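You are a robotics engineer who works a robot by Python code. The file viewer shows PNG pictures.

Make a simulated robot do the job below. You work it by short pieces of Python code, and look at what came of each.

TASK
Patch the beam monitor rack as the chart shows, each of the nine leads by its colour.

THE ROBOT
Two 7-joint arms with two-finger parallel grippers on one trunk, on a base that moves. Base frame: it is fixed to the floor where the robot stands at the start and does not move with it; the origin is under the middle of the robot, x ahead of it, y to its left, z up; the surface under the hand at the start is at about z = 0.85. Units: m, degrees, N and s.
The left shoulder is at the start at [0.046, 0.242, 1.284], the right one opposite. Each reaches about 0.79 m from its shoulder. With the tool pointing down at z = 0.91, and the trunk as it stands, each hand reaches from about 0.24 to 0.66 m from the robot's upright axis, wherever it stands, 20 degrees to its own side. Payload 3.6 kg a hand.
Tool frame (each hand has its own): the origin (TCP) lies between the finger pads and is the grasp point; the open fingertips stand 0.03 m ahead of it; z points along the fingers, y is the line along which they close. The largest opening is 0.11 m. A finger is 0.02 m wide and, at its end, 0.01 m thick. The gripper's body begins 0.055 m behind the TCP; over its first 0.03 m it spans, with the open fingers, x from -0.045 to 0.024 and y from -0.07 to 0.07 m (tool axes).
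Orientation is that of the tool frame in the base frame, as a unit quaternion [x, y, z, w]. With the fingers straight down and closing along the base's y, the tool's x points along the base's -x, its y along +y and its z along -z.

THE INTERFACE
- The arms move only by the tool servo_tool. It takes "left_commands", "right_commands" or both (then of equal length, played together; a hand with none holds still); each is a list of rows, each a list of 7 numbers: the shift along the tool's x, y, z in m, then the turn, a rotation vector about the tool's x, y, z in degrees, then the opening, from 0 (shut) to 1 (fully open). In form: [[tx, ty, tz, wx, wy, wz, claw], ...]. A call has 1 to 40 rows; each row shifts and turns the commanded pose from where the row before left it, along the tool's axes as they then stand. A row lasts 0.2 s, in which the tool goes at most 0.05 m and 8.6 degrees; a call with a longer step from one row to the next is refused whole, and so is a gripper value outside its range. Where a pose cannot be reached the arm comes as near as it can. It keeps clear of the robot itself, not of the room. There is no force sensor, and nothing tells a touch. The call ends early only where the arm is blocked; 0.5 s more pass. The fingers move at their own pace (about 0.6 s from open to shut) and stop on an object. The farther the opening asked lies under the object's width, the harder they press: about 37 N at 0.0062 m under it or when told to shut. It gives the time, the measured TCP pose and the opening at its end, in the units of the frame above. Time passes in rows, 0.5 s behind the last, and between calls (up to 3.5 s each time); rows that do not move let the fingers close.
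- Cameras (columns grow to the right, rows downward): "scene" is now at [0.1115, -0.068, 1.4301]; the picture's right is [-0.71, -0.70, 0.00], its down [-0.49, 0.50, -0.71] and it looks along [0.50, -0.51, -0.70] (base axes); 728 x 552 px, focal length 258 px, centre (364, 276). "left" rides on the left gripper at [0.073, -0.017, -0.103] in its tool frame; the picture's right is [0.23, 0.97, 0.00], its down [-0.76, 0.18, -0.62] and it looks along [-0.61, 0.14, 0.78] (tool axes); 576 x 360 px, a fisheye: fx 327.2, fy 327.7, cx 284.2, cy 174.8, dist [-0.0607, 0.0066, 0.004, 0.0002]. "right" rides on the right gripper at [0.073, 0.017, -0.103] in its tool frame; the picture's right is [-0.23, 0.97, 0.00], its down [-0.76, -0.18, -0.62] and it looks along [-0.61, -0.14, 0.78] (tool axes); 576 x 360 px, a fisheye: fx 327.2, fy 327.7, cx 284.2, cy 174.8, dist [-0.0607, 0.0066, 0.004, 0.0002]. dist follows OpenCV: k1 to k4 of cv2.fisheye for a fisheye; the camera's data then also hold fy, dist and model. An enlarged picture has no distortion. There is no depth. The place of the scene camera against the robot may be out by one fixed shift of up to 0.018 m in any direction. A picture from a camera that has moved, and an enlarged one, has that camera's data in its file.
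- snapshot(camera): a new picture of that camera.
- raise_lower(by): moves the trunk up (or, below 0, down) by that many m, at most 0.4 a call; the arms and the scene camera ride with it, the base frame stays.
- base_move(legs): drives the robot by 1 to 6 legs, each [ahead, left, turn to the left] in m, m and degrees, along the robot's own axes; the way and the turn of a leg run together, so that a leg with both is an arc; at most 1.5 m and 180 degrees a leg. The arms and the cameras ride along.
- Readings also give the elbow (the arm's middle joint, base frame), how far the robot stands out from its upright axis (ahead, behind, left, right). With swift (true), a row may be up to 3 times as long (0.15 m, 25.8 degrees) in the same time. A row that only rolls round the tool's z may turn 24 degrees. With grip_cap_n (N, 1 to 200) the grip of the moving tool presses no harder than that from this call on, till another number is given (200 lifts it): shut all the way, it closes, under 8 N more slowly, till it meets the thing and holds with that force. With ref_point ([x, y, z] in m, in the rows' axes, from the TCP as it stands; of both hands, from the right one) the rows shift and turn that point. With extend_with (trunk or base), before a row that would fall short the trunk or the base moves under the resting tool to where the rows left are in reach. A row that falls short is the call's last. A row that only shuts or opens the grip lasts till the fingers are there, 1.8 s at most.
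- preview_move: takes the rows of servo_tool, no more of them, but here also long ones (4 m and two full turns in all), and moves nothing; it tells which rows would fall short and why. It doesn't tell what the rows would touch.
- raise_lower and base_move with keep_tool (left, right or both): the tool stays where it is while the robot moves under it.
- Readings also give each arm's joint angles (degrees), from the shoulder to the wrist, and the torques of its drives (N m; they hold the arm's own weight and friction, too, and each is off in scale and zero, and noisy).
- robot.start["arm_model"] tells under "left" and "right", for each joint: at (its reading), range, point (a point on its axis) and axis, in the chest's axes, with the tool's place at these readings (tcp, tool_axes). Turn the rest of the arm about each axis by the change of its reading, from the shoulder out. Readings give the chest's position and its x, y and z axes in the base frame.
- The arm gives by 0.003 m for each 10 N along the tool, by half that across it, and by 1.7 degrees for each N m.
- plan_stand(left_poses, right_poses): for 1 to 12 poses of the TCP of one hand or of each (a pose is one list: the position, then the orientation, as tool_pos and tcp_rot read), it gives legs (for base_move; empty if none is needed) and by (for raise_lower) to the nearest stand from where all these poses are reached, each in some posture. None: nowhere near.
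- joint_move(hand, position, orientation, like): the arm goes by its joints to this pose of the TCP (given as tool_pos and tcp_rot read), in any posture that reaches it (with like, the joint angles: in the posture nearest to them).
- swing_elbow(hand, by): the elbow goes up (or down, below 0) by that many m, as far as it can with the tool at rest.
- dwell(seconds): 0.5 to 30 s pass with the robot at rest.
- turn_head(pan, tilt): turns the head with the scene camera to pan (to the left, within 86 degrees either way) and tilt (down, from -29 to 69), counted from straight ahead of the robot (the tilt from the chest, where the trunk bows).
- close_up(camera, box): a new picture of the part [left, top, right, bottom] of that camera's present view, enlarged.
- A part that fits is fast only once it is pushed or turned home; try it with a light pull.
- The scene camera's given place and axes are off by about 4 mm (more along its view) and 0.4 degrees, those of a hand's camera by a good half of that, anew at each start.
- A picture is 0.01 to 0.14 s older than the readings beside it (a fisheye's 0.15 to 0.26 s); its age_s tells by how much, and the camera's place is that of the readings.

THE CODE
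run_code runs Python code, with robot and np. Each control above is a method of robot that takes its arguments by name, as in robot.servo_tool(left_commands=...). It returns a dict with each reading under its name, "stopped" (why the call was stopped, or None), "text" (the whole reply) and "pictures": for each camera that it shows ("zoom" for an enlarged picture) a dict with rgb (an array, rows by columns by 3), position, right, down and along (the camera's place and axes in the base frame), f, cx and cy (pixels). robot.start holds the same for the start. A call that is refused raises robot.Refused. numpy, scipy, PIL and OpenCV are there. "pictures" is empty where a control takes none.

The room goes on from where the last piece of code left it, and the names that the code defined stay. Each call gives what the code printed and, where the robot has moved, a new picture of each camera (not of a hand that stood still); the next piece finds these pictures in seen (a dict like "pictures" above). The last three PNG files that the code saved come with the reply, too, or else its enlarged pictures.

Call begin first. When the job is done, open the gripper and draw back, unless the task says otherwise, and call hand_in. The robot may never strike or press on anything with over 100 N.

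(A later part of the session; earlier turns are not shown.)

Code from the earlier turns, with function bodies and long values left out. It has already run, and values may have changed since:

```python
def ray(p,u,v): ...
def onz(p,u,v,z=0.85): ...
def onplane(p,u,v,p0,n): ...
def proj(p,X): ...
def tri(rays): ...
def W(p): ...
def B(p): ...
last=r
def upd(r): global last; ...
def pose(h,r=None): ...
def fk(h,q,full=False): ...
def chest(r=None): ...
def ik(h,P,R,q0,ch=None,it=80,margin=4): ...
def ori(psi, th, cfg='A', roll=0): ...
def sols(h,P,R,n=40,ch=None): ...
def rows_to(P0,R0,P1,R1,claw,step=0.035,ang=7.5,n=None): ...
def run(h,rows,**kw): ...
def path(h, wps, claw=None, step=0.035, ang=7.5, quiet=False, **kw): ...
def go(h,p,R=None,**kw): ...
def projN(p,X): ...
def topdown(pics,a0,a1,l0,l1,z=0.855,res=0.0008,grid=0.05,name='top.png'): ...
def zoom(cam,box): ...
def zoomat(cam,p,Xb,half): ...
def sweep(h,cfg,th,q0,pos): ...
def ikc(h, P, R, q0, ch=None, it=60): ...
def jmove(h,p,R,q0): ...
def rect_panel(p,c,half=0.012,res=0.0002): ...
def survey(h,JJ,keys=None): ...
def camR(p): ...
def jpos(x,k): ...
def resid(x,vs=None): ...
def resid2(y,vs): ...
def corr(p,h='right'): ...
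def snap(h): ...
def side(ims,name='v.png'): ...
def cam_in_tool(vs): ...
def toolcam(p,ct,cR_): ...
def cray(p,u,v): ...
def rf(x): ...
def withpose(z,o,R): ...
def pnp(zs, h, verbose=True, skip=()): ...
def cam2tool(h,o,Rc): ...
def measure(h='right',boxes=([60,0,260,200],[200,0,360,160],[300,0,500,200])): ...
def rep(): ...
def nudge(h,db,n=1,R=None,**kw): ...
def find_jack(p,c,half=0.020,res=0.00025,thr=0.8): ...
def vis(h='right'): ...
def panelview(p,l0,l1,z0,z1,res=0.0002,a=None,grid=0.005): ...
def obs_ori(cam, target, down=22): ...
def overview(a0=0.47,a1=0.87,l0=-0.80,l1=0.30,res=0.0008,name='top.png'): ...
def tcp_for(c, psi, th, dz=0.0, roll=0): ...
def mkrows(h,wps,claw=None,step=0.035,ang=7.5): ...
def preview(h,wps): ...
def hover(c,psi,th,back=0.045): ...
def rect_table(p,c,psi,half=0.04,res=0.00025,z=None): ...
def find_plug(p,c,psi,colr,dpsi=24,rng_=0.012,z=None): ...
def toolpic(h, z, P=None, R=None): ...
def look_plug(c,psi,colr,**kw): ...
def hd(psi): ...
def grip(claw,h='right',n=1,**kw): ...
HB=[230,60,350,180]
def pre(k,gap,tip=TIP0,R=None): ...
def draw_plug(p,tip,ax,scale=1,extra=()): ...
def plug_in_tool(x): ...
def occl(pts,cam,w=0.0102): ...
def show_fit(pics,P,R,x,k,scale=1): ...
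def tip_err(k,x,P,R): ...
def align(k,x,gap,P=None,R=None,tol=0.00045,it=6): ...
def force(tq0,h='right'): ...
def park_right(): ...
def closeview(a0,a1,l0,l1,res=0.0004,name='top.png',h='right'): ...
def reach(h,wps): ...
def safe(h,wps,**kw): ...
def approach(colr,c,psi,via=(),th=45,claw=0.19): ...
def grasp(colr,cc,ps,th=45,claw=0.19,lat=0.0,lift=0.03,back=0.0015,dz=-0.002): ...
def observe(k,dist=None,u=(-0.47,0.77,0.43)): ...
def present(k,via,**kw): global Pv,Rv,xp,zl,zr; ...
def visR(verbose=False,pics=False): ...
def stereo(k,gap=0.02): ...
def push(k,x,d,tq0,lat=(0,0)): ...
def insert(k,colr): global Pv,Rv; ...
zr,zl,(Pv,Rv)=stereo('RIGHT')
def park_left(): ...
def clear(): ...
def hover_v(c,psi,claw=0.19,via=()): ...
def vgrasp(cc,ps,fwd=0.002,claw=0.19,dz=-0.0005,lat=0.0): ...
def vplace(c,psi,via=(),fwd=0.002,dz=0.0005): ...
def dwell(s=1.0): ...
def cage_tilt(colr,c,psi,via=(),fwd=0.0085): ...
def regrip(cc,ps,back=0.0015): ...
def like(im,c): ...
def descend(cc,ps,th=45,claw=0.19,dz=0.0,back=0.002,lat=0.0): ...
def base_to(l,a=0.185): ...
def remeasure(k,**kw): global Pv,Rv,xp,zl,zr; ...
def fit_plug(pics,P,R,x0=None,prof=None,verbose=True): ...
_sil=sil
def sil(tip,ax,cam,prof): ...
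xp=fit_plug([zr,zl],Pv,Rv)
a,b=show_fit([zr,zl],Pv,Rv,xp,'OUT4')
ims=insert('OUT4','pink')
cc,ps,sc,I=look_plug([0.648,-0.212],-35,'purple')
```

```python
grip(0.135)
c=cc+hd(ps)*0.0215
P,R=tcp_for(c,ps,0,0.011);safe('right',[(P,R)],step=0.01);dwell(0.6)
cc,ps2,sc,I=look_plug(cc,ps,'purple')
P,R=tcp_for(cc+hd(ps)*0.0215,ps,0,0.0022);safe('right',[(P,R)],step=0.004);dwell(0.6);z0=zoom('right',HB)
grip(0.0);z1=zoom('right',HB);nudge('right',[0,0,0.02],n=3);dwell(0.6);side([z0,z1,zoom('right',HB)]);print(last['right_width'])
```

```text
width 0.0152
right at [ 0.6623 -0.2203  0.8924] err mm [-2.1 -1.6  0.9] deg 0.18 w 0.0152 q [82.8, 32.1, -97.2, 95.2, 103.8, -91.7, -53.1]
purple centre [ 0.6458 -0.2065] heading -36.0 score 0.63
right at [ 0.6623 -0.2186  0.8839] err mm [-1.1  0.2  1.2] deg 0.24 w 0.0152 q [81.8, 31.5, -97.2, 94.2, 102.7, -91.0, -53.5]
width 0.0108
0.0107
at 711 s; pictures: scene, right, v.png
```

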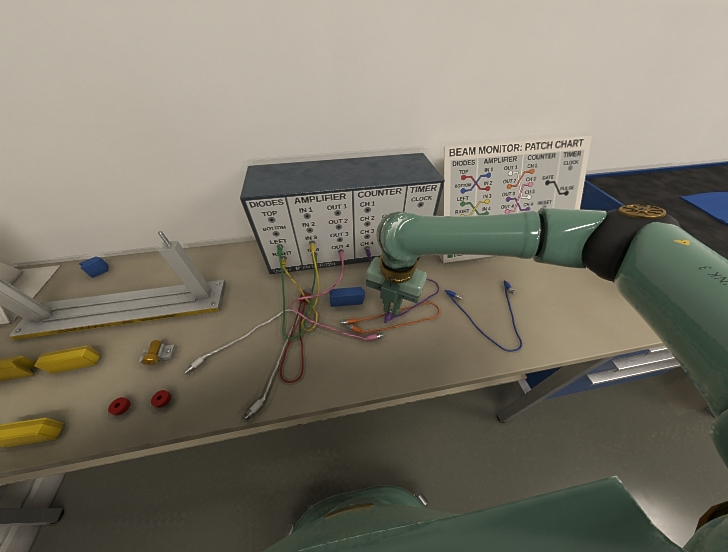

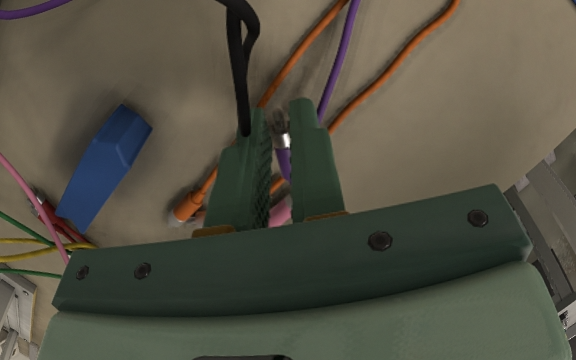

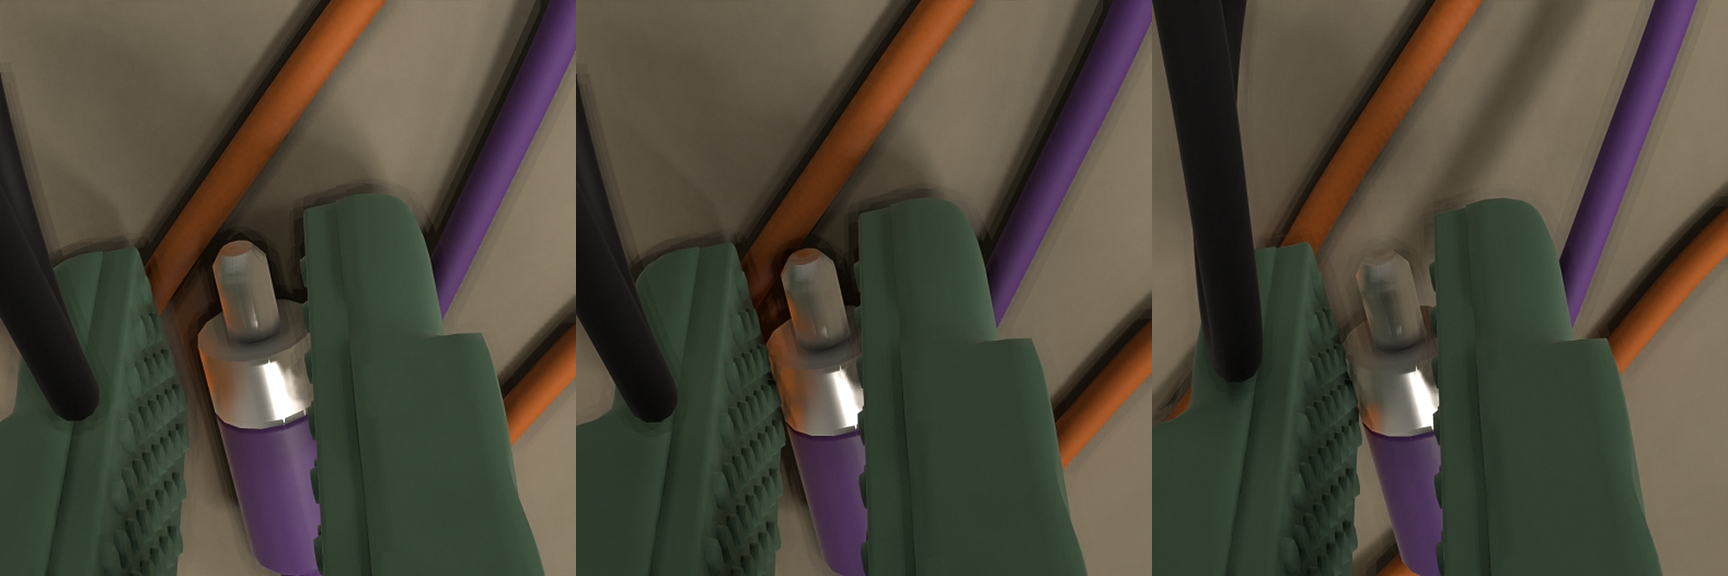

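```python
def cage_tilt(colr,c,psi,via=(),fwd=0.0085,dz0=0.0,cage=0.14,lift=0.03):
    c=np.array(c);P,R=tcp_for(c+hd(psi)*fwd,psi,0,dz=dz0);P0,R0=pose('right')
    k=c+hd(psi)*(-0.0015)
    pre_=[tcp_for(c+hd(psi)*0.0083,psi,0,dz=0.0)]
    tilt=pre_+[tcp_for(k,psi,th,dz=0.0) for th in (9,18,27,36,45)]
    wps=[(B(P0)+[0,0,lift],R0)]+list(via)+[(P+[0,0,0.025],R)]
    reach('right',wps+[(P,R),tilt[3],tilt[-1]])
    path('right',wps,step=0.015,ang=6,quiet=True);dwell(0.5)
    path('right',[(P,R)],step=0.006,quiet=True);dwell(0.5);grip(cage)
    path('right',tilt,ang=4.6,step=0.005);dwell(0.6)
    return look_plug(c,psi,colr,dpsi=35)
cc,ps,sc,I=cage_tilt('purple',[0.585,-0.255],25,fwd=0.0215,dz0=0.0022,lift=0.005,via=[([0.62,-0.22,0.91],ori(-20,0))],cage=0.16)
side([I,zoom('right',HB)])
```

```text
width 0.0175
right at [ 0.5707 -0.262   0.8791] err mm [ 0.  -0.4  0.5] deg 0.29 w 0.0175 q [51.5, 62.4, -91.6, 133.3, 18.5, -62.1, -92.1]
purple centre [ 0.5844 -0.2567] heading 18.0 score 0.62
at 722 s; pictures: scene, right, v.png
```

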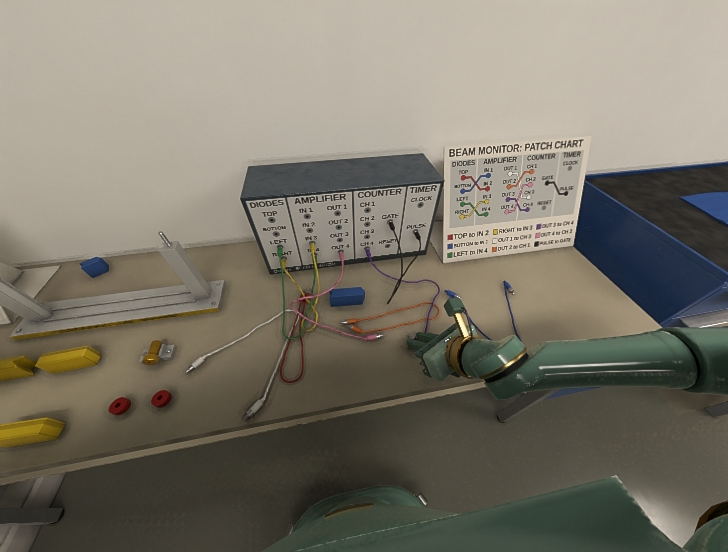

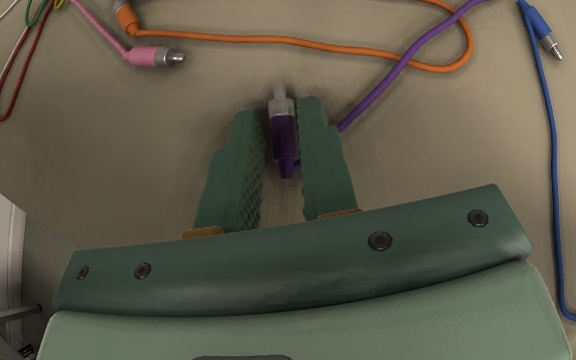

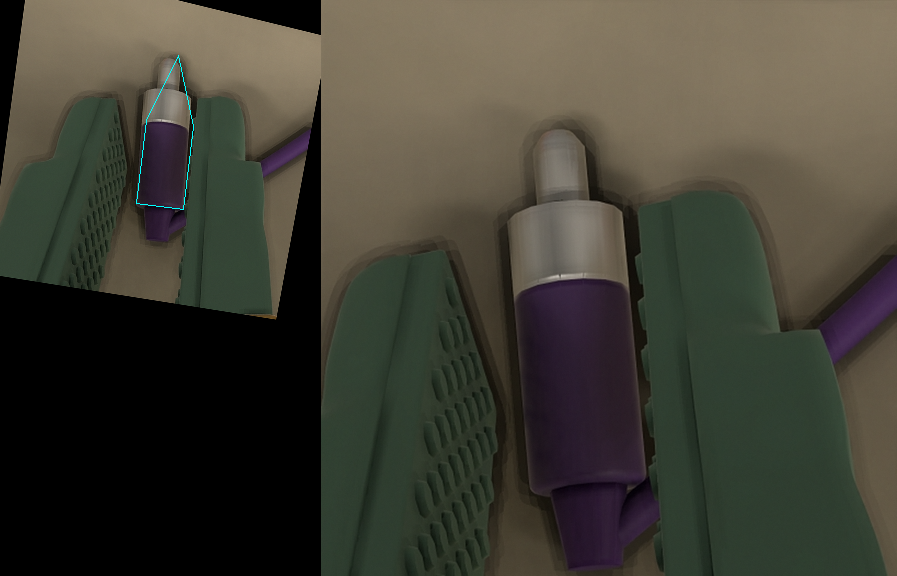

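```python
nudge('right',[-0.001,-0.0005,-0.002]);dwell(0.5);r=grip(0.0);assert 0.0088<r['right_width']<0.0118
z1=zoom('right',HB);nudge('right',[0.01,0,0.03],n=4)
ims=present('OUT3',[([0.64,-0.17,0.97],ori(15,45)),([0.72,-0.126,1.0],ori(0,45))],u=(-0.44,0.73,0.52),dist=0.40);side([z1]+ims)
```

```text
width 0.0107
right at [ 0.7841 -0.1269  0.9657] err mm [-0.1 -0.5 -0.5] deg 0.29 w 0.0107 q [71.7, 18.1, -79.6, 91.4, 51.6, -93.1, -78.3]
right pnp ['BOTTOM', 'IN1', 'IN2', 'OUT2', 'OUT3', 'CH2', 'CH3', 'RESET'] rms mm 0.024 shift [-2.6  0.2  0.4] [ 0.02 -0.01  0.02]
left pnp ['IN1', 'IN2', 'OUT1', 'OUT2', 'OUT3', 'CH1', 'CH2', 'CH3', 'RESET'] rms mm 0.030 shift [-0.2  2.4  0.7] [-0.13 -0.12 -0.15]
plug in hand: along -2.32 lat -0.14 up -1.59 mm, pitch 1.6 yaw -0.6 deg [0.6  0.65]
(array([-0.0258, -0.0002, -0.0016]), array([0.9997, 0.009 , 0.0233]))
at 735 s; pictures: scene, right, left, v.png
```

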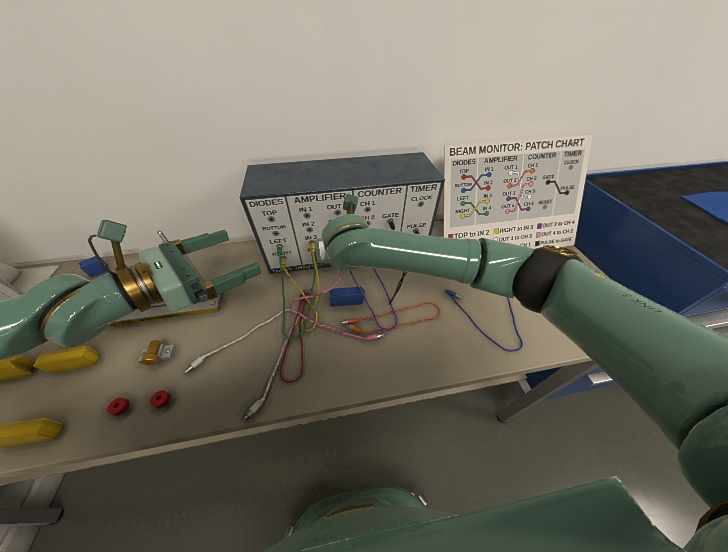

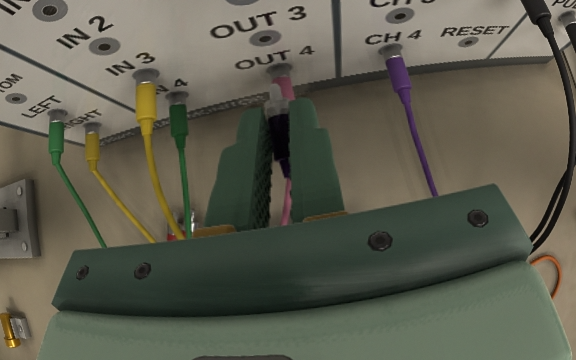

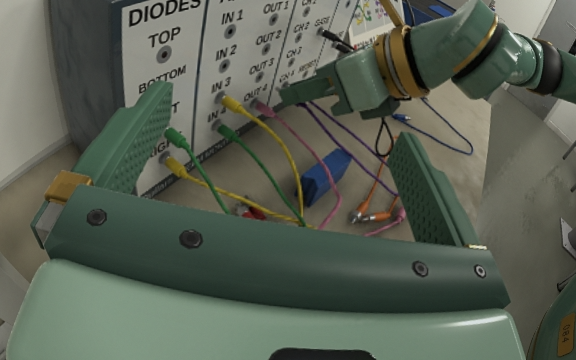

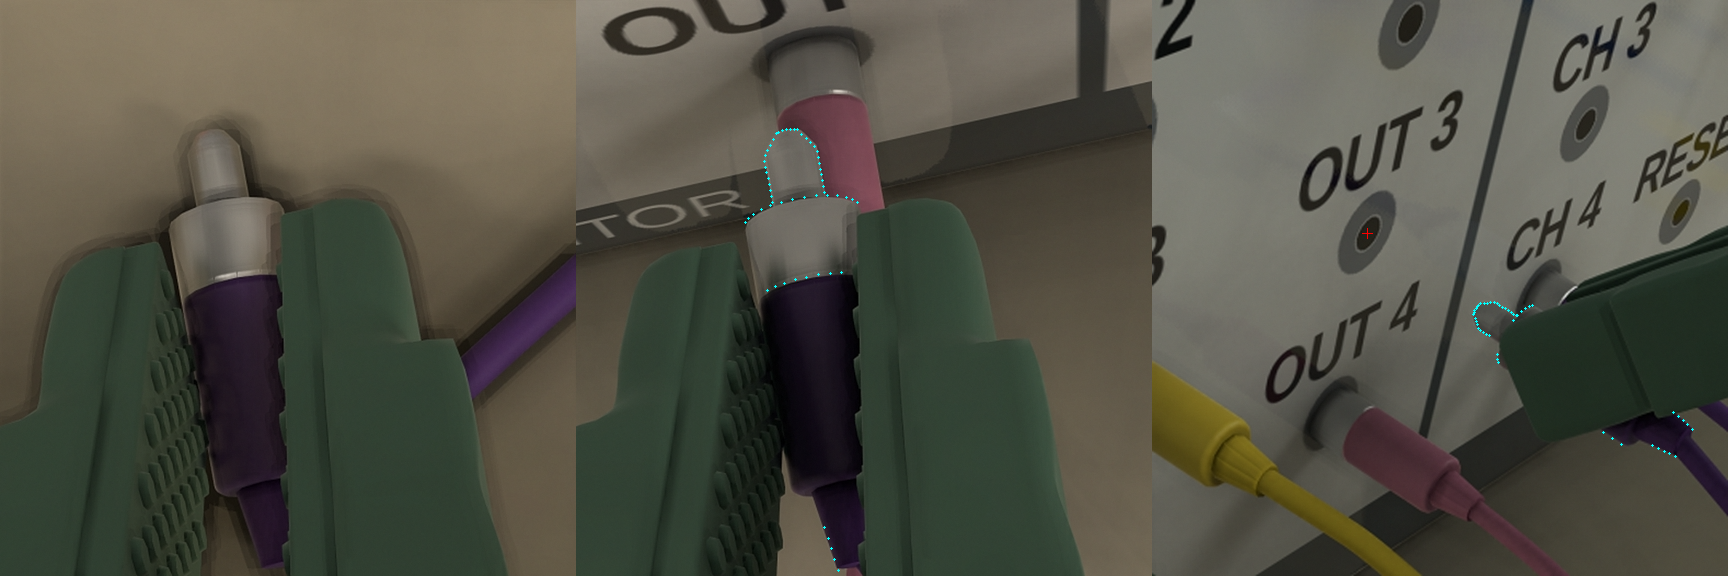

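```python
ims=insert('OUT3','purple');side(ims[1:])
clear();overview(l0=-0.6,l1=0.3,res=0.0007)
```

```text
tip mm [-25.84  -0.17  -1.61] axis l,z deg [0.5 1.3]
  tip mm [-7.07  0.52  0.24] axis l,z deg [-0.   0.2]
  tip mm [-7.07  0.52  0.24] axis l,z deg [-0.   0.2]
  tip mm [-2.94 -0.14  0.05] axis l,z deg [-0.   0.2]
  push 4.9 -> tip [ 0.6  0.  -0.1] F [ 1.4 -0.7 -0.7]
  push 4.0 -> tip [ 3.5  0.  -0.1] F [ 5.2 -0.1 -0.8]
  push 3.0 -> tip [ 5.   0.1 -0.1] F [9.2 0.7 0. ]
  push 3.0 -> tip [ 8.7  0.1 -0.1] F [ 8.   0.8 -0.1]
  push 3.0 -> tip [ 9.5  0.1 -0.2] F [12.1  0.4  1.7]
  push 2.5 -> tip [ 9.5  0.1 -0.2] F [17.6 -0.   2.4]
  push -8.8 -> tip [ 9.5  0.1 -0.1] F [ 0.6 -2.4 -0.6]
  push -1.9 -> tip [ 9.5  0.1 -0.1] F [-5.7 -2.2  1. ]
width 0.0207
at 761 s; pictures: scene, right, left, v.png, top.png
```

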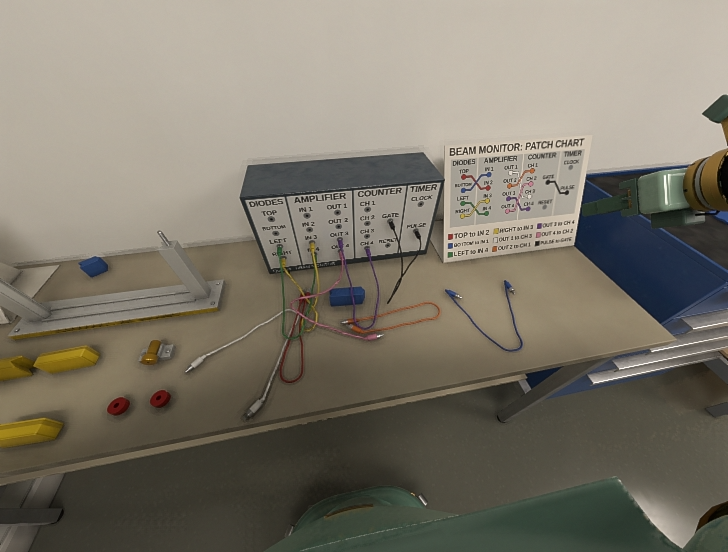

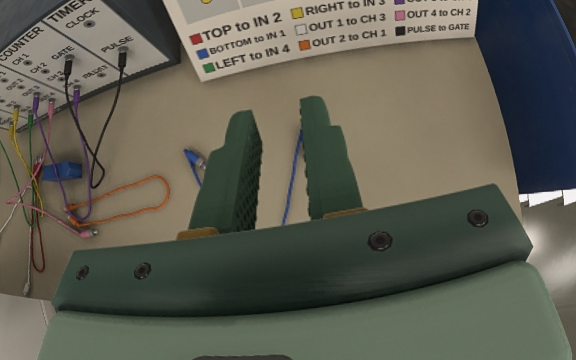

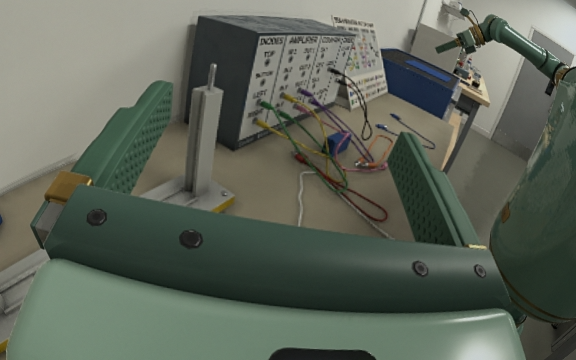

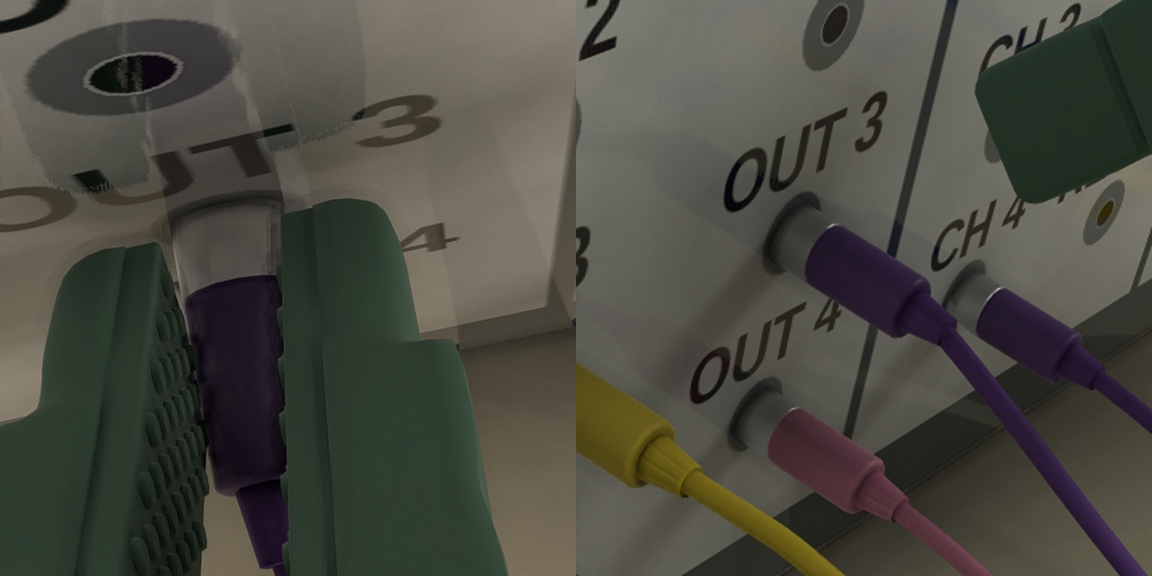

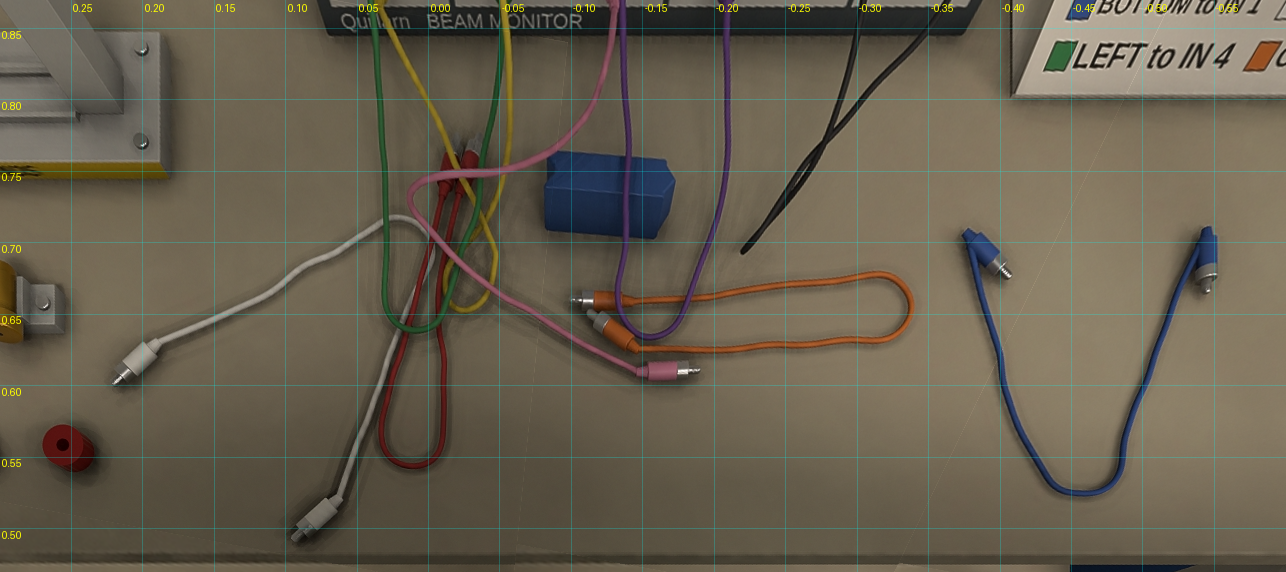

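```python
c=[0.508,0.077]
Ph,Rh=hover(c,128,45)
for via in ([([0.68,-0.3,1.08],ori(0,60)),([0.64,-0.1,1.06],ori(50,70)),([0.58,0.0,1.02],ori(95,55))],
            [([0.68,-0.3,1.08],ori(0,45)),([0.64,-0.1,1.06],ori(45,45)),([0.58,0.0,1.02],ori(90,45))]):
    preview('right',via+[(Ph+[0,0,0.06],Rh),(Ph,Rh),tcp_for(c,128,45)])
P,R=tcp_for(c,128,45)
for q in sols('right',W(P),R,12): print(ikc('right',W(P),R,q)[0].round(0))
```

```text
19 every row is in reach
19 every row is in reach
[  62.    4.  -85.   81. -106.   73.  -84.]
[  61.    4.  -84.   81. -107.   74.  -84.]
[ 62.   4. -85.  81. 115. -73. 137.]
[  80.    2. -110.   81.  -71.   49.  -84.]
[ 50.   2. -70.  81. 107. -88. 142.]
[ 64.   4. -88.  81. 116. -70. 136.]
[  63.    4.  -86.   81. -104.   71.  -83.]
at 761 s; pictures: scene
```

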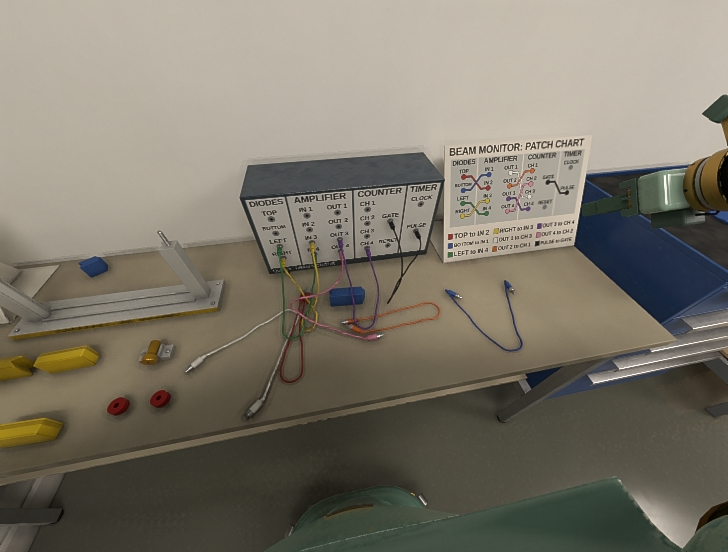

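```python
viaL=[([0.68,-0.3,1.08],ori(0,60)),([0.64,-0.1,1.06],ori(50,70)),([0.58,0.0,1.02],ori(95,55))]
cc,ps,sc,I=approach('white',[0.508,0.077],128,via=viaL)
side([I,zoom('right',[200,20,380,200])])
```

```text
right at [0.5373 0.0404 0.911 ] err mm [ 1.  -0.2  0.5] deg 0.33 w 0.0207 q [107.7, -8.3, -139.6, 85.7, -0.7, 38.8, -124.8]
white centre [0.5112 0.0754] heading 133.0 score 0.69
at 768 s; pictures: scene, right, v.png
```

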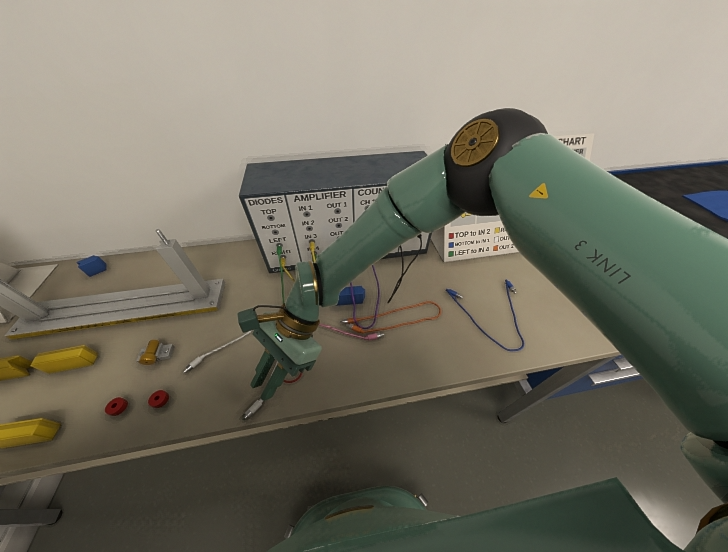

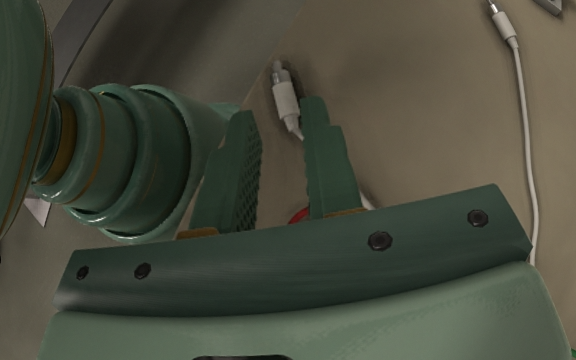

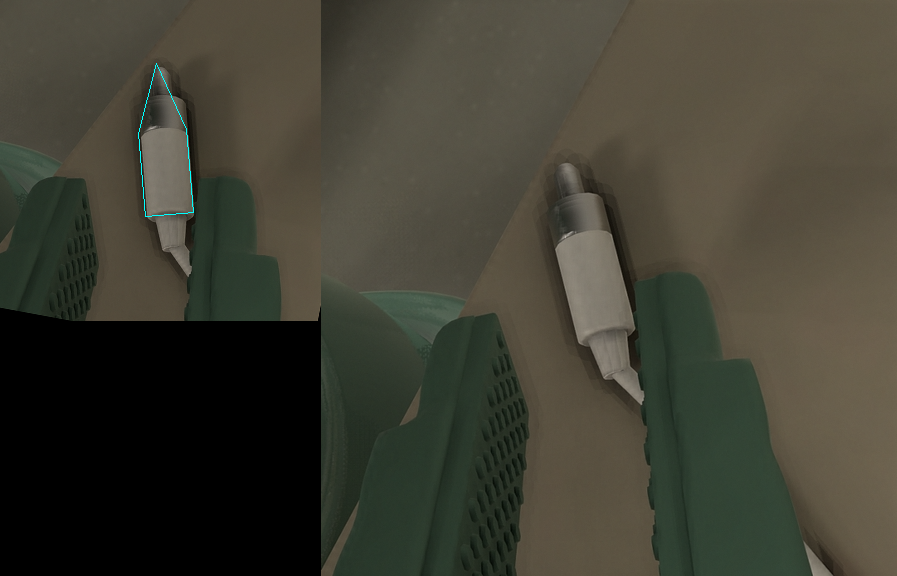

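```python
z0,z1=grasp('white',cc,132,lift=0.04)
safe('right',[([0.53,0.06,1.02],ori(115,50)),([0.56,0.04,1.12],ori(80,60))],step=0.012,ang=5);dwell(0.8)
s=corr(snap('scene'),'scene');side([z1,zoomat('left',corr(snap('left'),'left'),[0.66,0.05,0.9],80)])
```

```text
right at [0.5223 0.0634 0.8783] err mm [ 0.5 -0.2  1.7] deg 0.20 w 0.0207 q [99.0, -10.5, -135.4, 78.5, -16.3, 41.1, -117.1]
width 0.0106
right at [0.5586 0.0401 1.1212] err mm [-1.4  0.1  1.2] deg 0.47 w 0.0106 q [128.9, 13.8, -120.6, 122.4, 12.1, -14.4, -69.1]
at 781 s; pictures: scene, right, v.png
```

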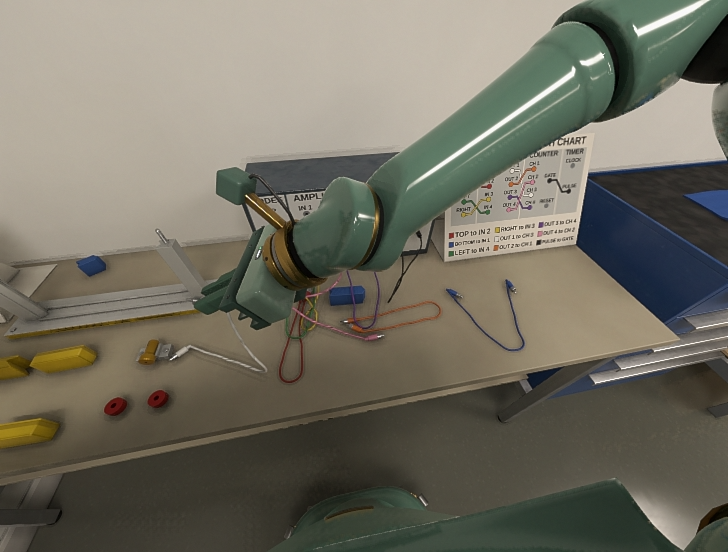

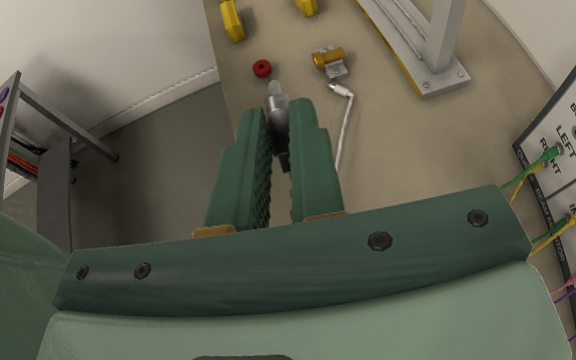

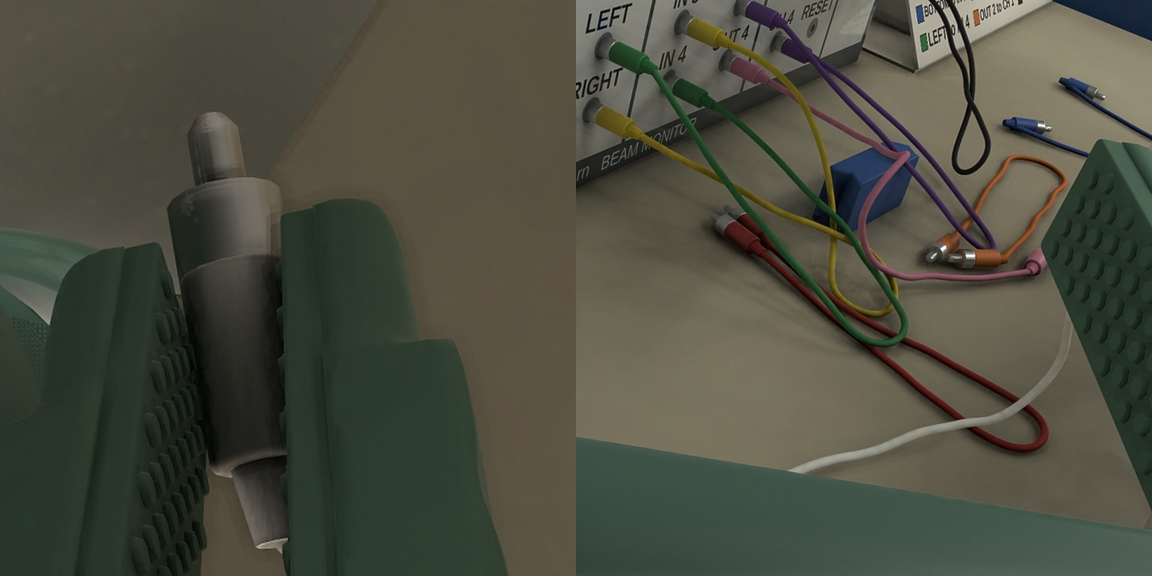

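```python
ims=present('CH3',[([0.63,-0.04,1.12],ori(40,60)),([0.70,-0.14,1.07],ori(0,50)),([0.735,-0.19,1.01],ori(0,45))],u=(-0.44,0.73,0.52),dist=0.42);side(ims)
```

```text
right at [ 0.7855 -0.198   0.965 ] err mm [ 1.3 -0.5 -1.2] deg 0.47 w 0.0106 q [105.9, 24.2, -123.6, 99.5, 57.8, -65.8, -60.0]
right pnp ['IN2', 'OUT1', 'OUT2', 'CH2', 'CH3', 'RESET'] rms mm 0.017 shift [-3.1 -0.8  0.2] [-0.04 -0.04 -0.07]
left pnp ['OUT1', 'OUT2', 'CH1', 'CH2', 'CH3', 'CLOCK'] rms mm 0.031 shift [-0.3  2.7 -0.3] [-0.22 -0.11 -0.16]
plug in hand: along -0.29 lat -0.04 up -1.30 mm, pitch -0.1 yaw -0.7 deg [0.52 0.45]
(array([-0.023 , -0.0008, -0.0013]), array([ 1.    ,  0.0079, -0.0005]))
at 791 s; pictures: scene, right, left, v.png
```

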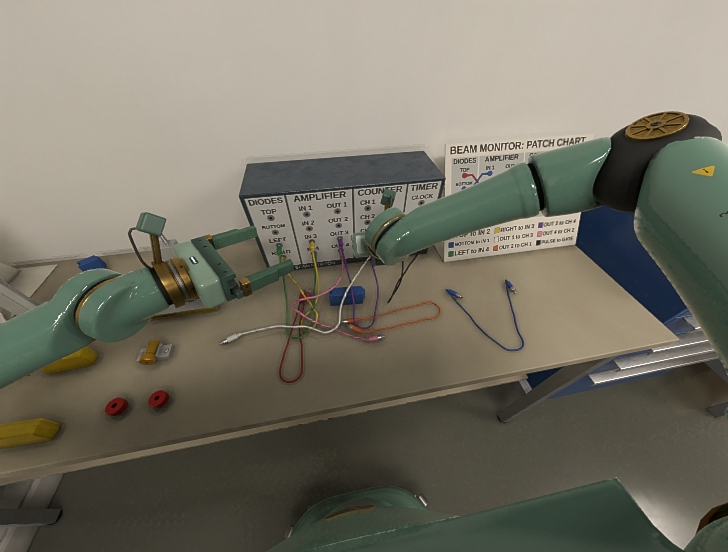

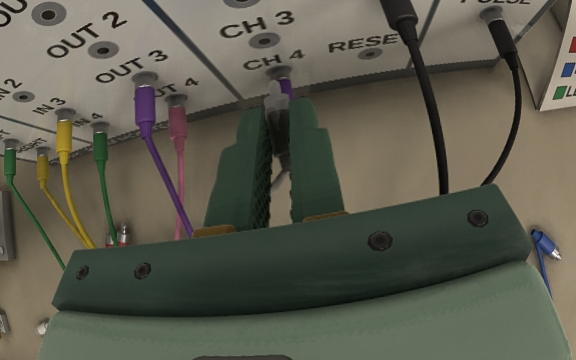

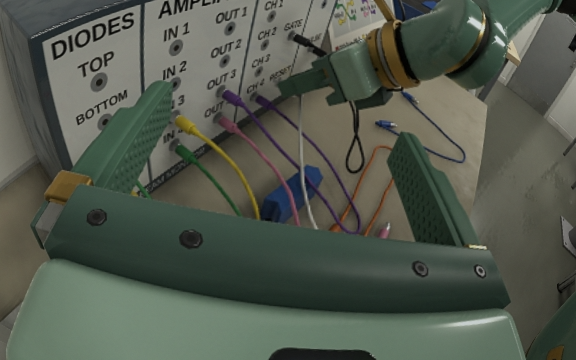

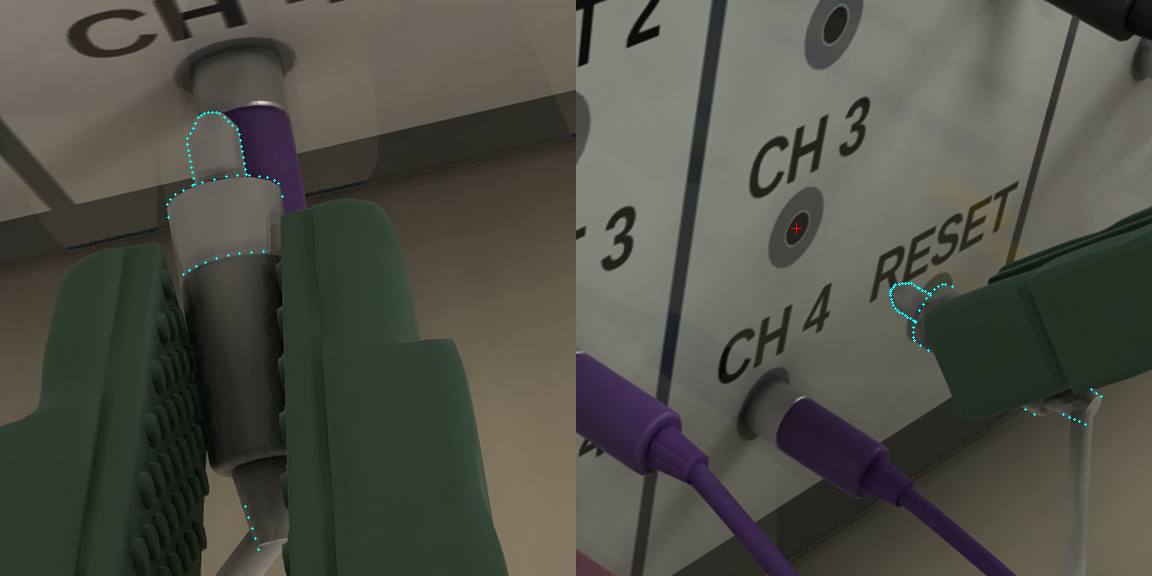

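```python
ims=insert('CH3','white');side(ims[1:])
clear();overview(l0=-0.6,l1=0.3,res=0.0007)
```

```text
tip mm [-23.04  -0.83  -1.29] axis l,z deg [ 0.5 -0. ]
  tip mm [-7.56  0.6  -0.74] axis l,z deg [ 0.5 -0.1]
  tip mm [-7.56  0.6  -0.74] axis l,z deg [ 0.5 -0.1]
  tip mm [-3.69 -0.72 -0.01] axis l,z deg [ 0.5 -0.1]
  tip mm [-3.03  0.42  0.38] axis l,z deg [ 0.5 -0. ]
  push 5.0 -> tip [1.3 0.1 0. ] F [2.4 2.  0.6]
  push 4.0 -> tip [3.5 0.1 0. ] F [5.9 1.5 0.5]
  push 3.0 -> tip [5.1 0.1 0. ] F [10.   1.7  0.3]
  push 3.0 -> tip [ 8.5  0.1 -0.1] F [8.2 0.9 1.2]
  push 3.0 -> tip [ 9.5  0.2 -0.1] F [13.4  1.7  1.1]
  push 2.5 -> tip [ 9.5  0.2 -0.1] F [18.7  1.8  1. ]
  push -9.3 -> tip [ 9.5  0.2 -0.1] F [-1.   0.1  2.4]
  push -1.2 -> tip [ 9.5  0.2 -0. ] F [-2.6 -0.6  1.1]
width 0.0205
at 820 s; pictures: scene, right, left, v.png, top.png
```

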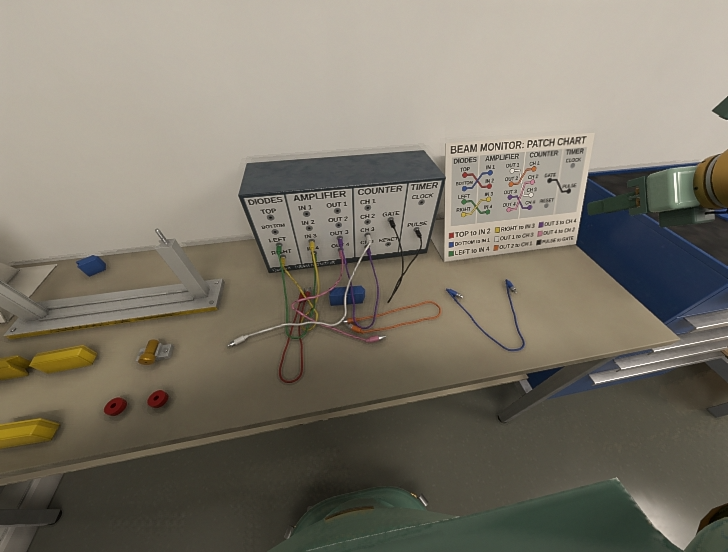

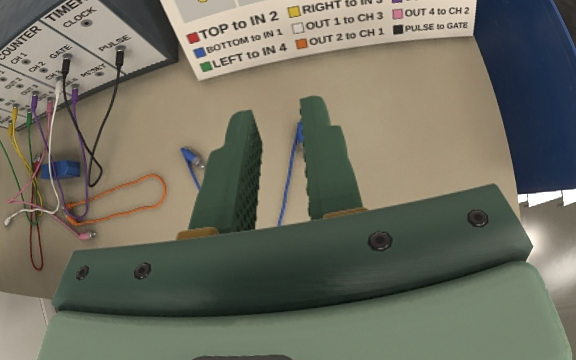

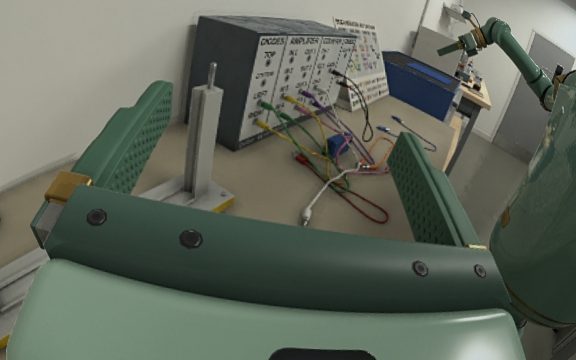

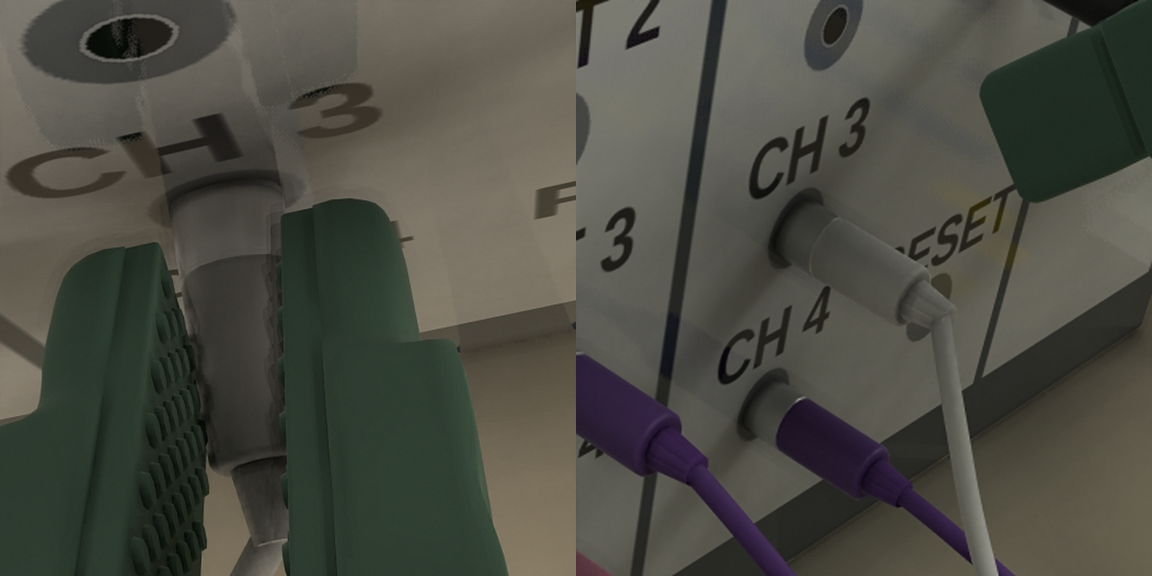

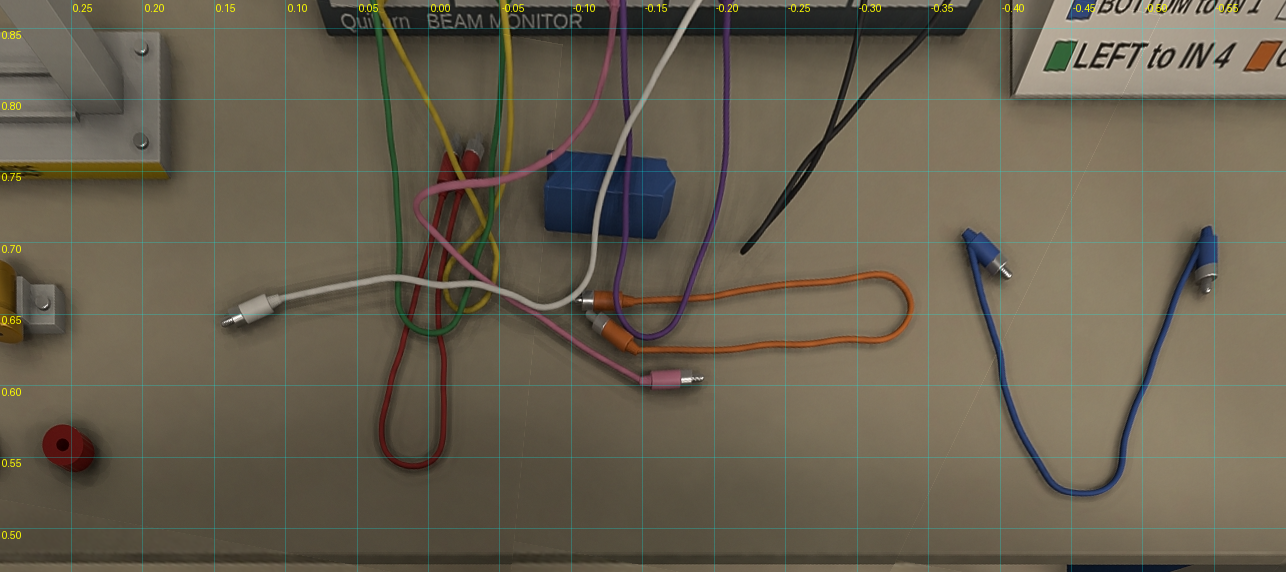

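```python
cc,ps,sc,I=approach('pink',[0.603,-0.168],-88,via=[([0.64,-0.3,1.07],ori(-40,45))],claw=0.17)
side([I]);assert sc>0.65
z0,z1=grasp('pink',cc,ps,lift=0.03,claw=0.17)
ims=present('CH2',[([0.60,-0.22,0.97],ori(-60,45)),([0.65,-0.21,1.03],ori(-20,45)),([0.72,-0.2,1.04],ori(0,45))],u=(-0.46,0.76,0.46),dist=0.42);side([z1]+ims)
```

```text
right at [ 0.6019 -0.1207  0.9115] err mm [0.5 1.2 1. ] deg 0.39 w 0.0184 q [96.7, -13.0, -124.6, 75.9, 139.5, -126.9, 39.3]
pink centre [ 0.6063 -0.1681] heading -87.0 score 0.89
right at [ 0.6067 -0.1515  0.8783] err mm [1.2 0.8 1.7] deg 0.38 w 0.0184 q [92.5, -8.6, -126.0, 77.5, 131.7, -123.8, 37.3]
width 0.0106
right at [ 0.7846 -0.197   1.0061] err mm [ 0.5  0.5 -0.2] deg 0.24 w 0.0106 q [89.3, 31.5, -94.2, 101.7, 61.8, -84.3, -75.0]
right pnp ['BOTTOM', 'IN1', 'IN2', 'OUT1', 'OUT2', 'CH1', 'CH2', 'RESET', 'CLOCK'] rms mm 0.026 shift [-3.3 -1.4  0.1] [-0.01 -0.04  0.03]
left pnp ['OUT1', 'OUT2', 'CH1', 'CH2', 'CLOCK'] rms mm 0.032 shift [-0.3  2.4  0.1] [-0.13 -0.08 -0.16]
plug in hand: along -1.67 lat -0.13 up -1.44 mm, pitch -0.3 yaw 0.3 deg [0.45 0.57]
(array([-0.0247, -0.0005, -0.0006]), array([ 1.    , -0.004 , -0.0057]))
at 839 s; pictures: scene, right, left, v.png
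```

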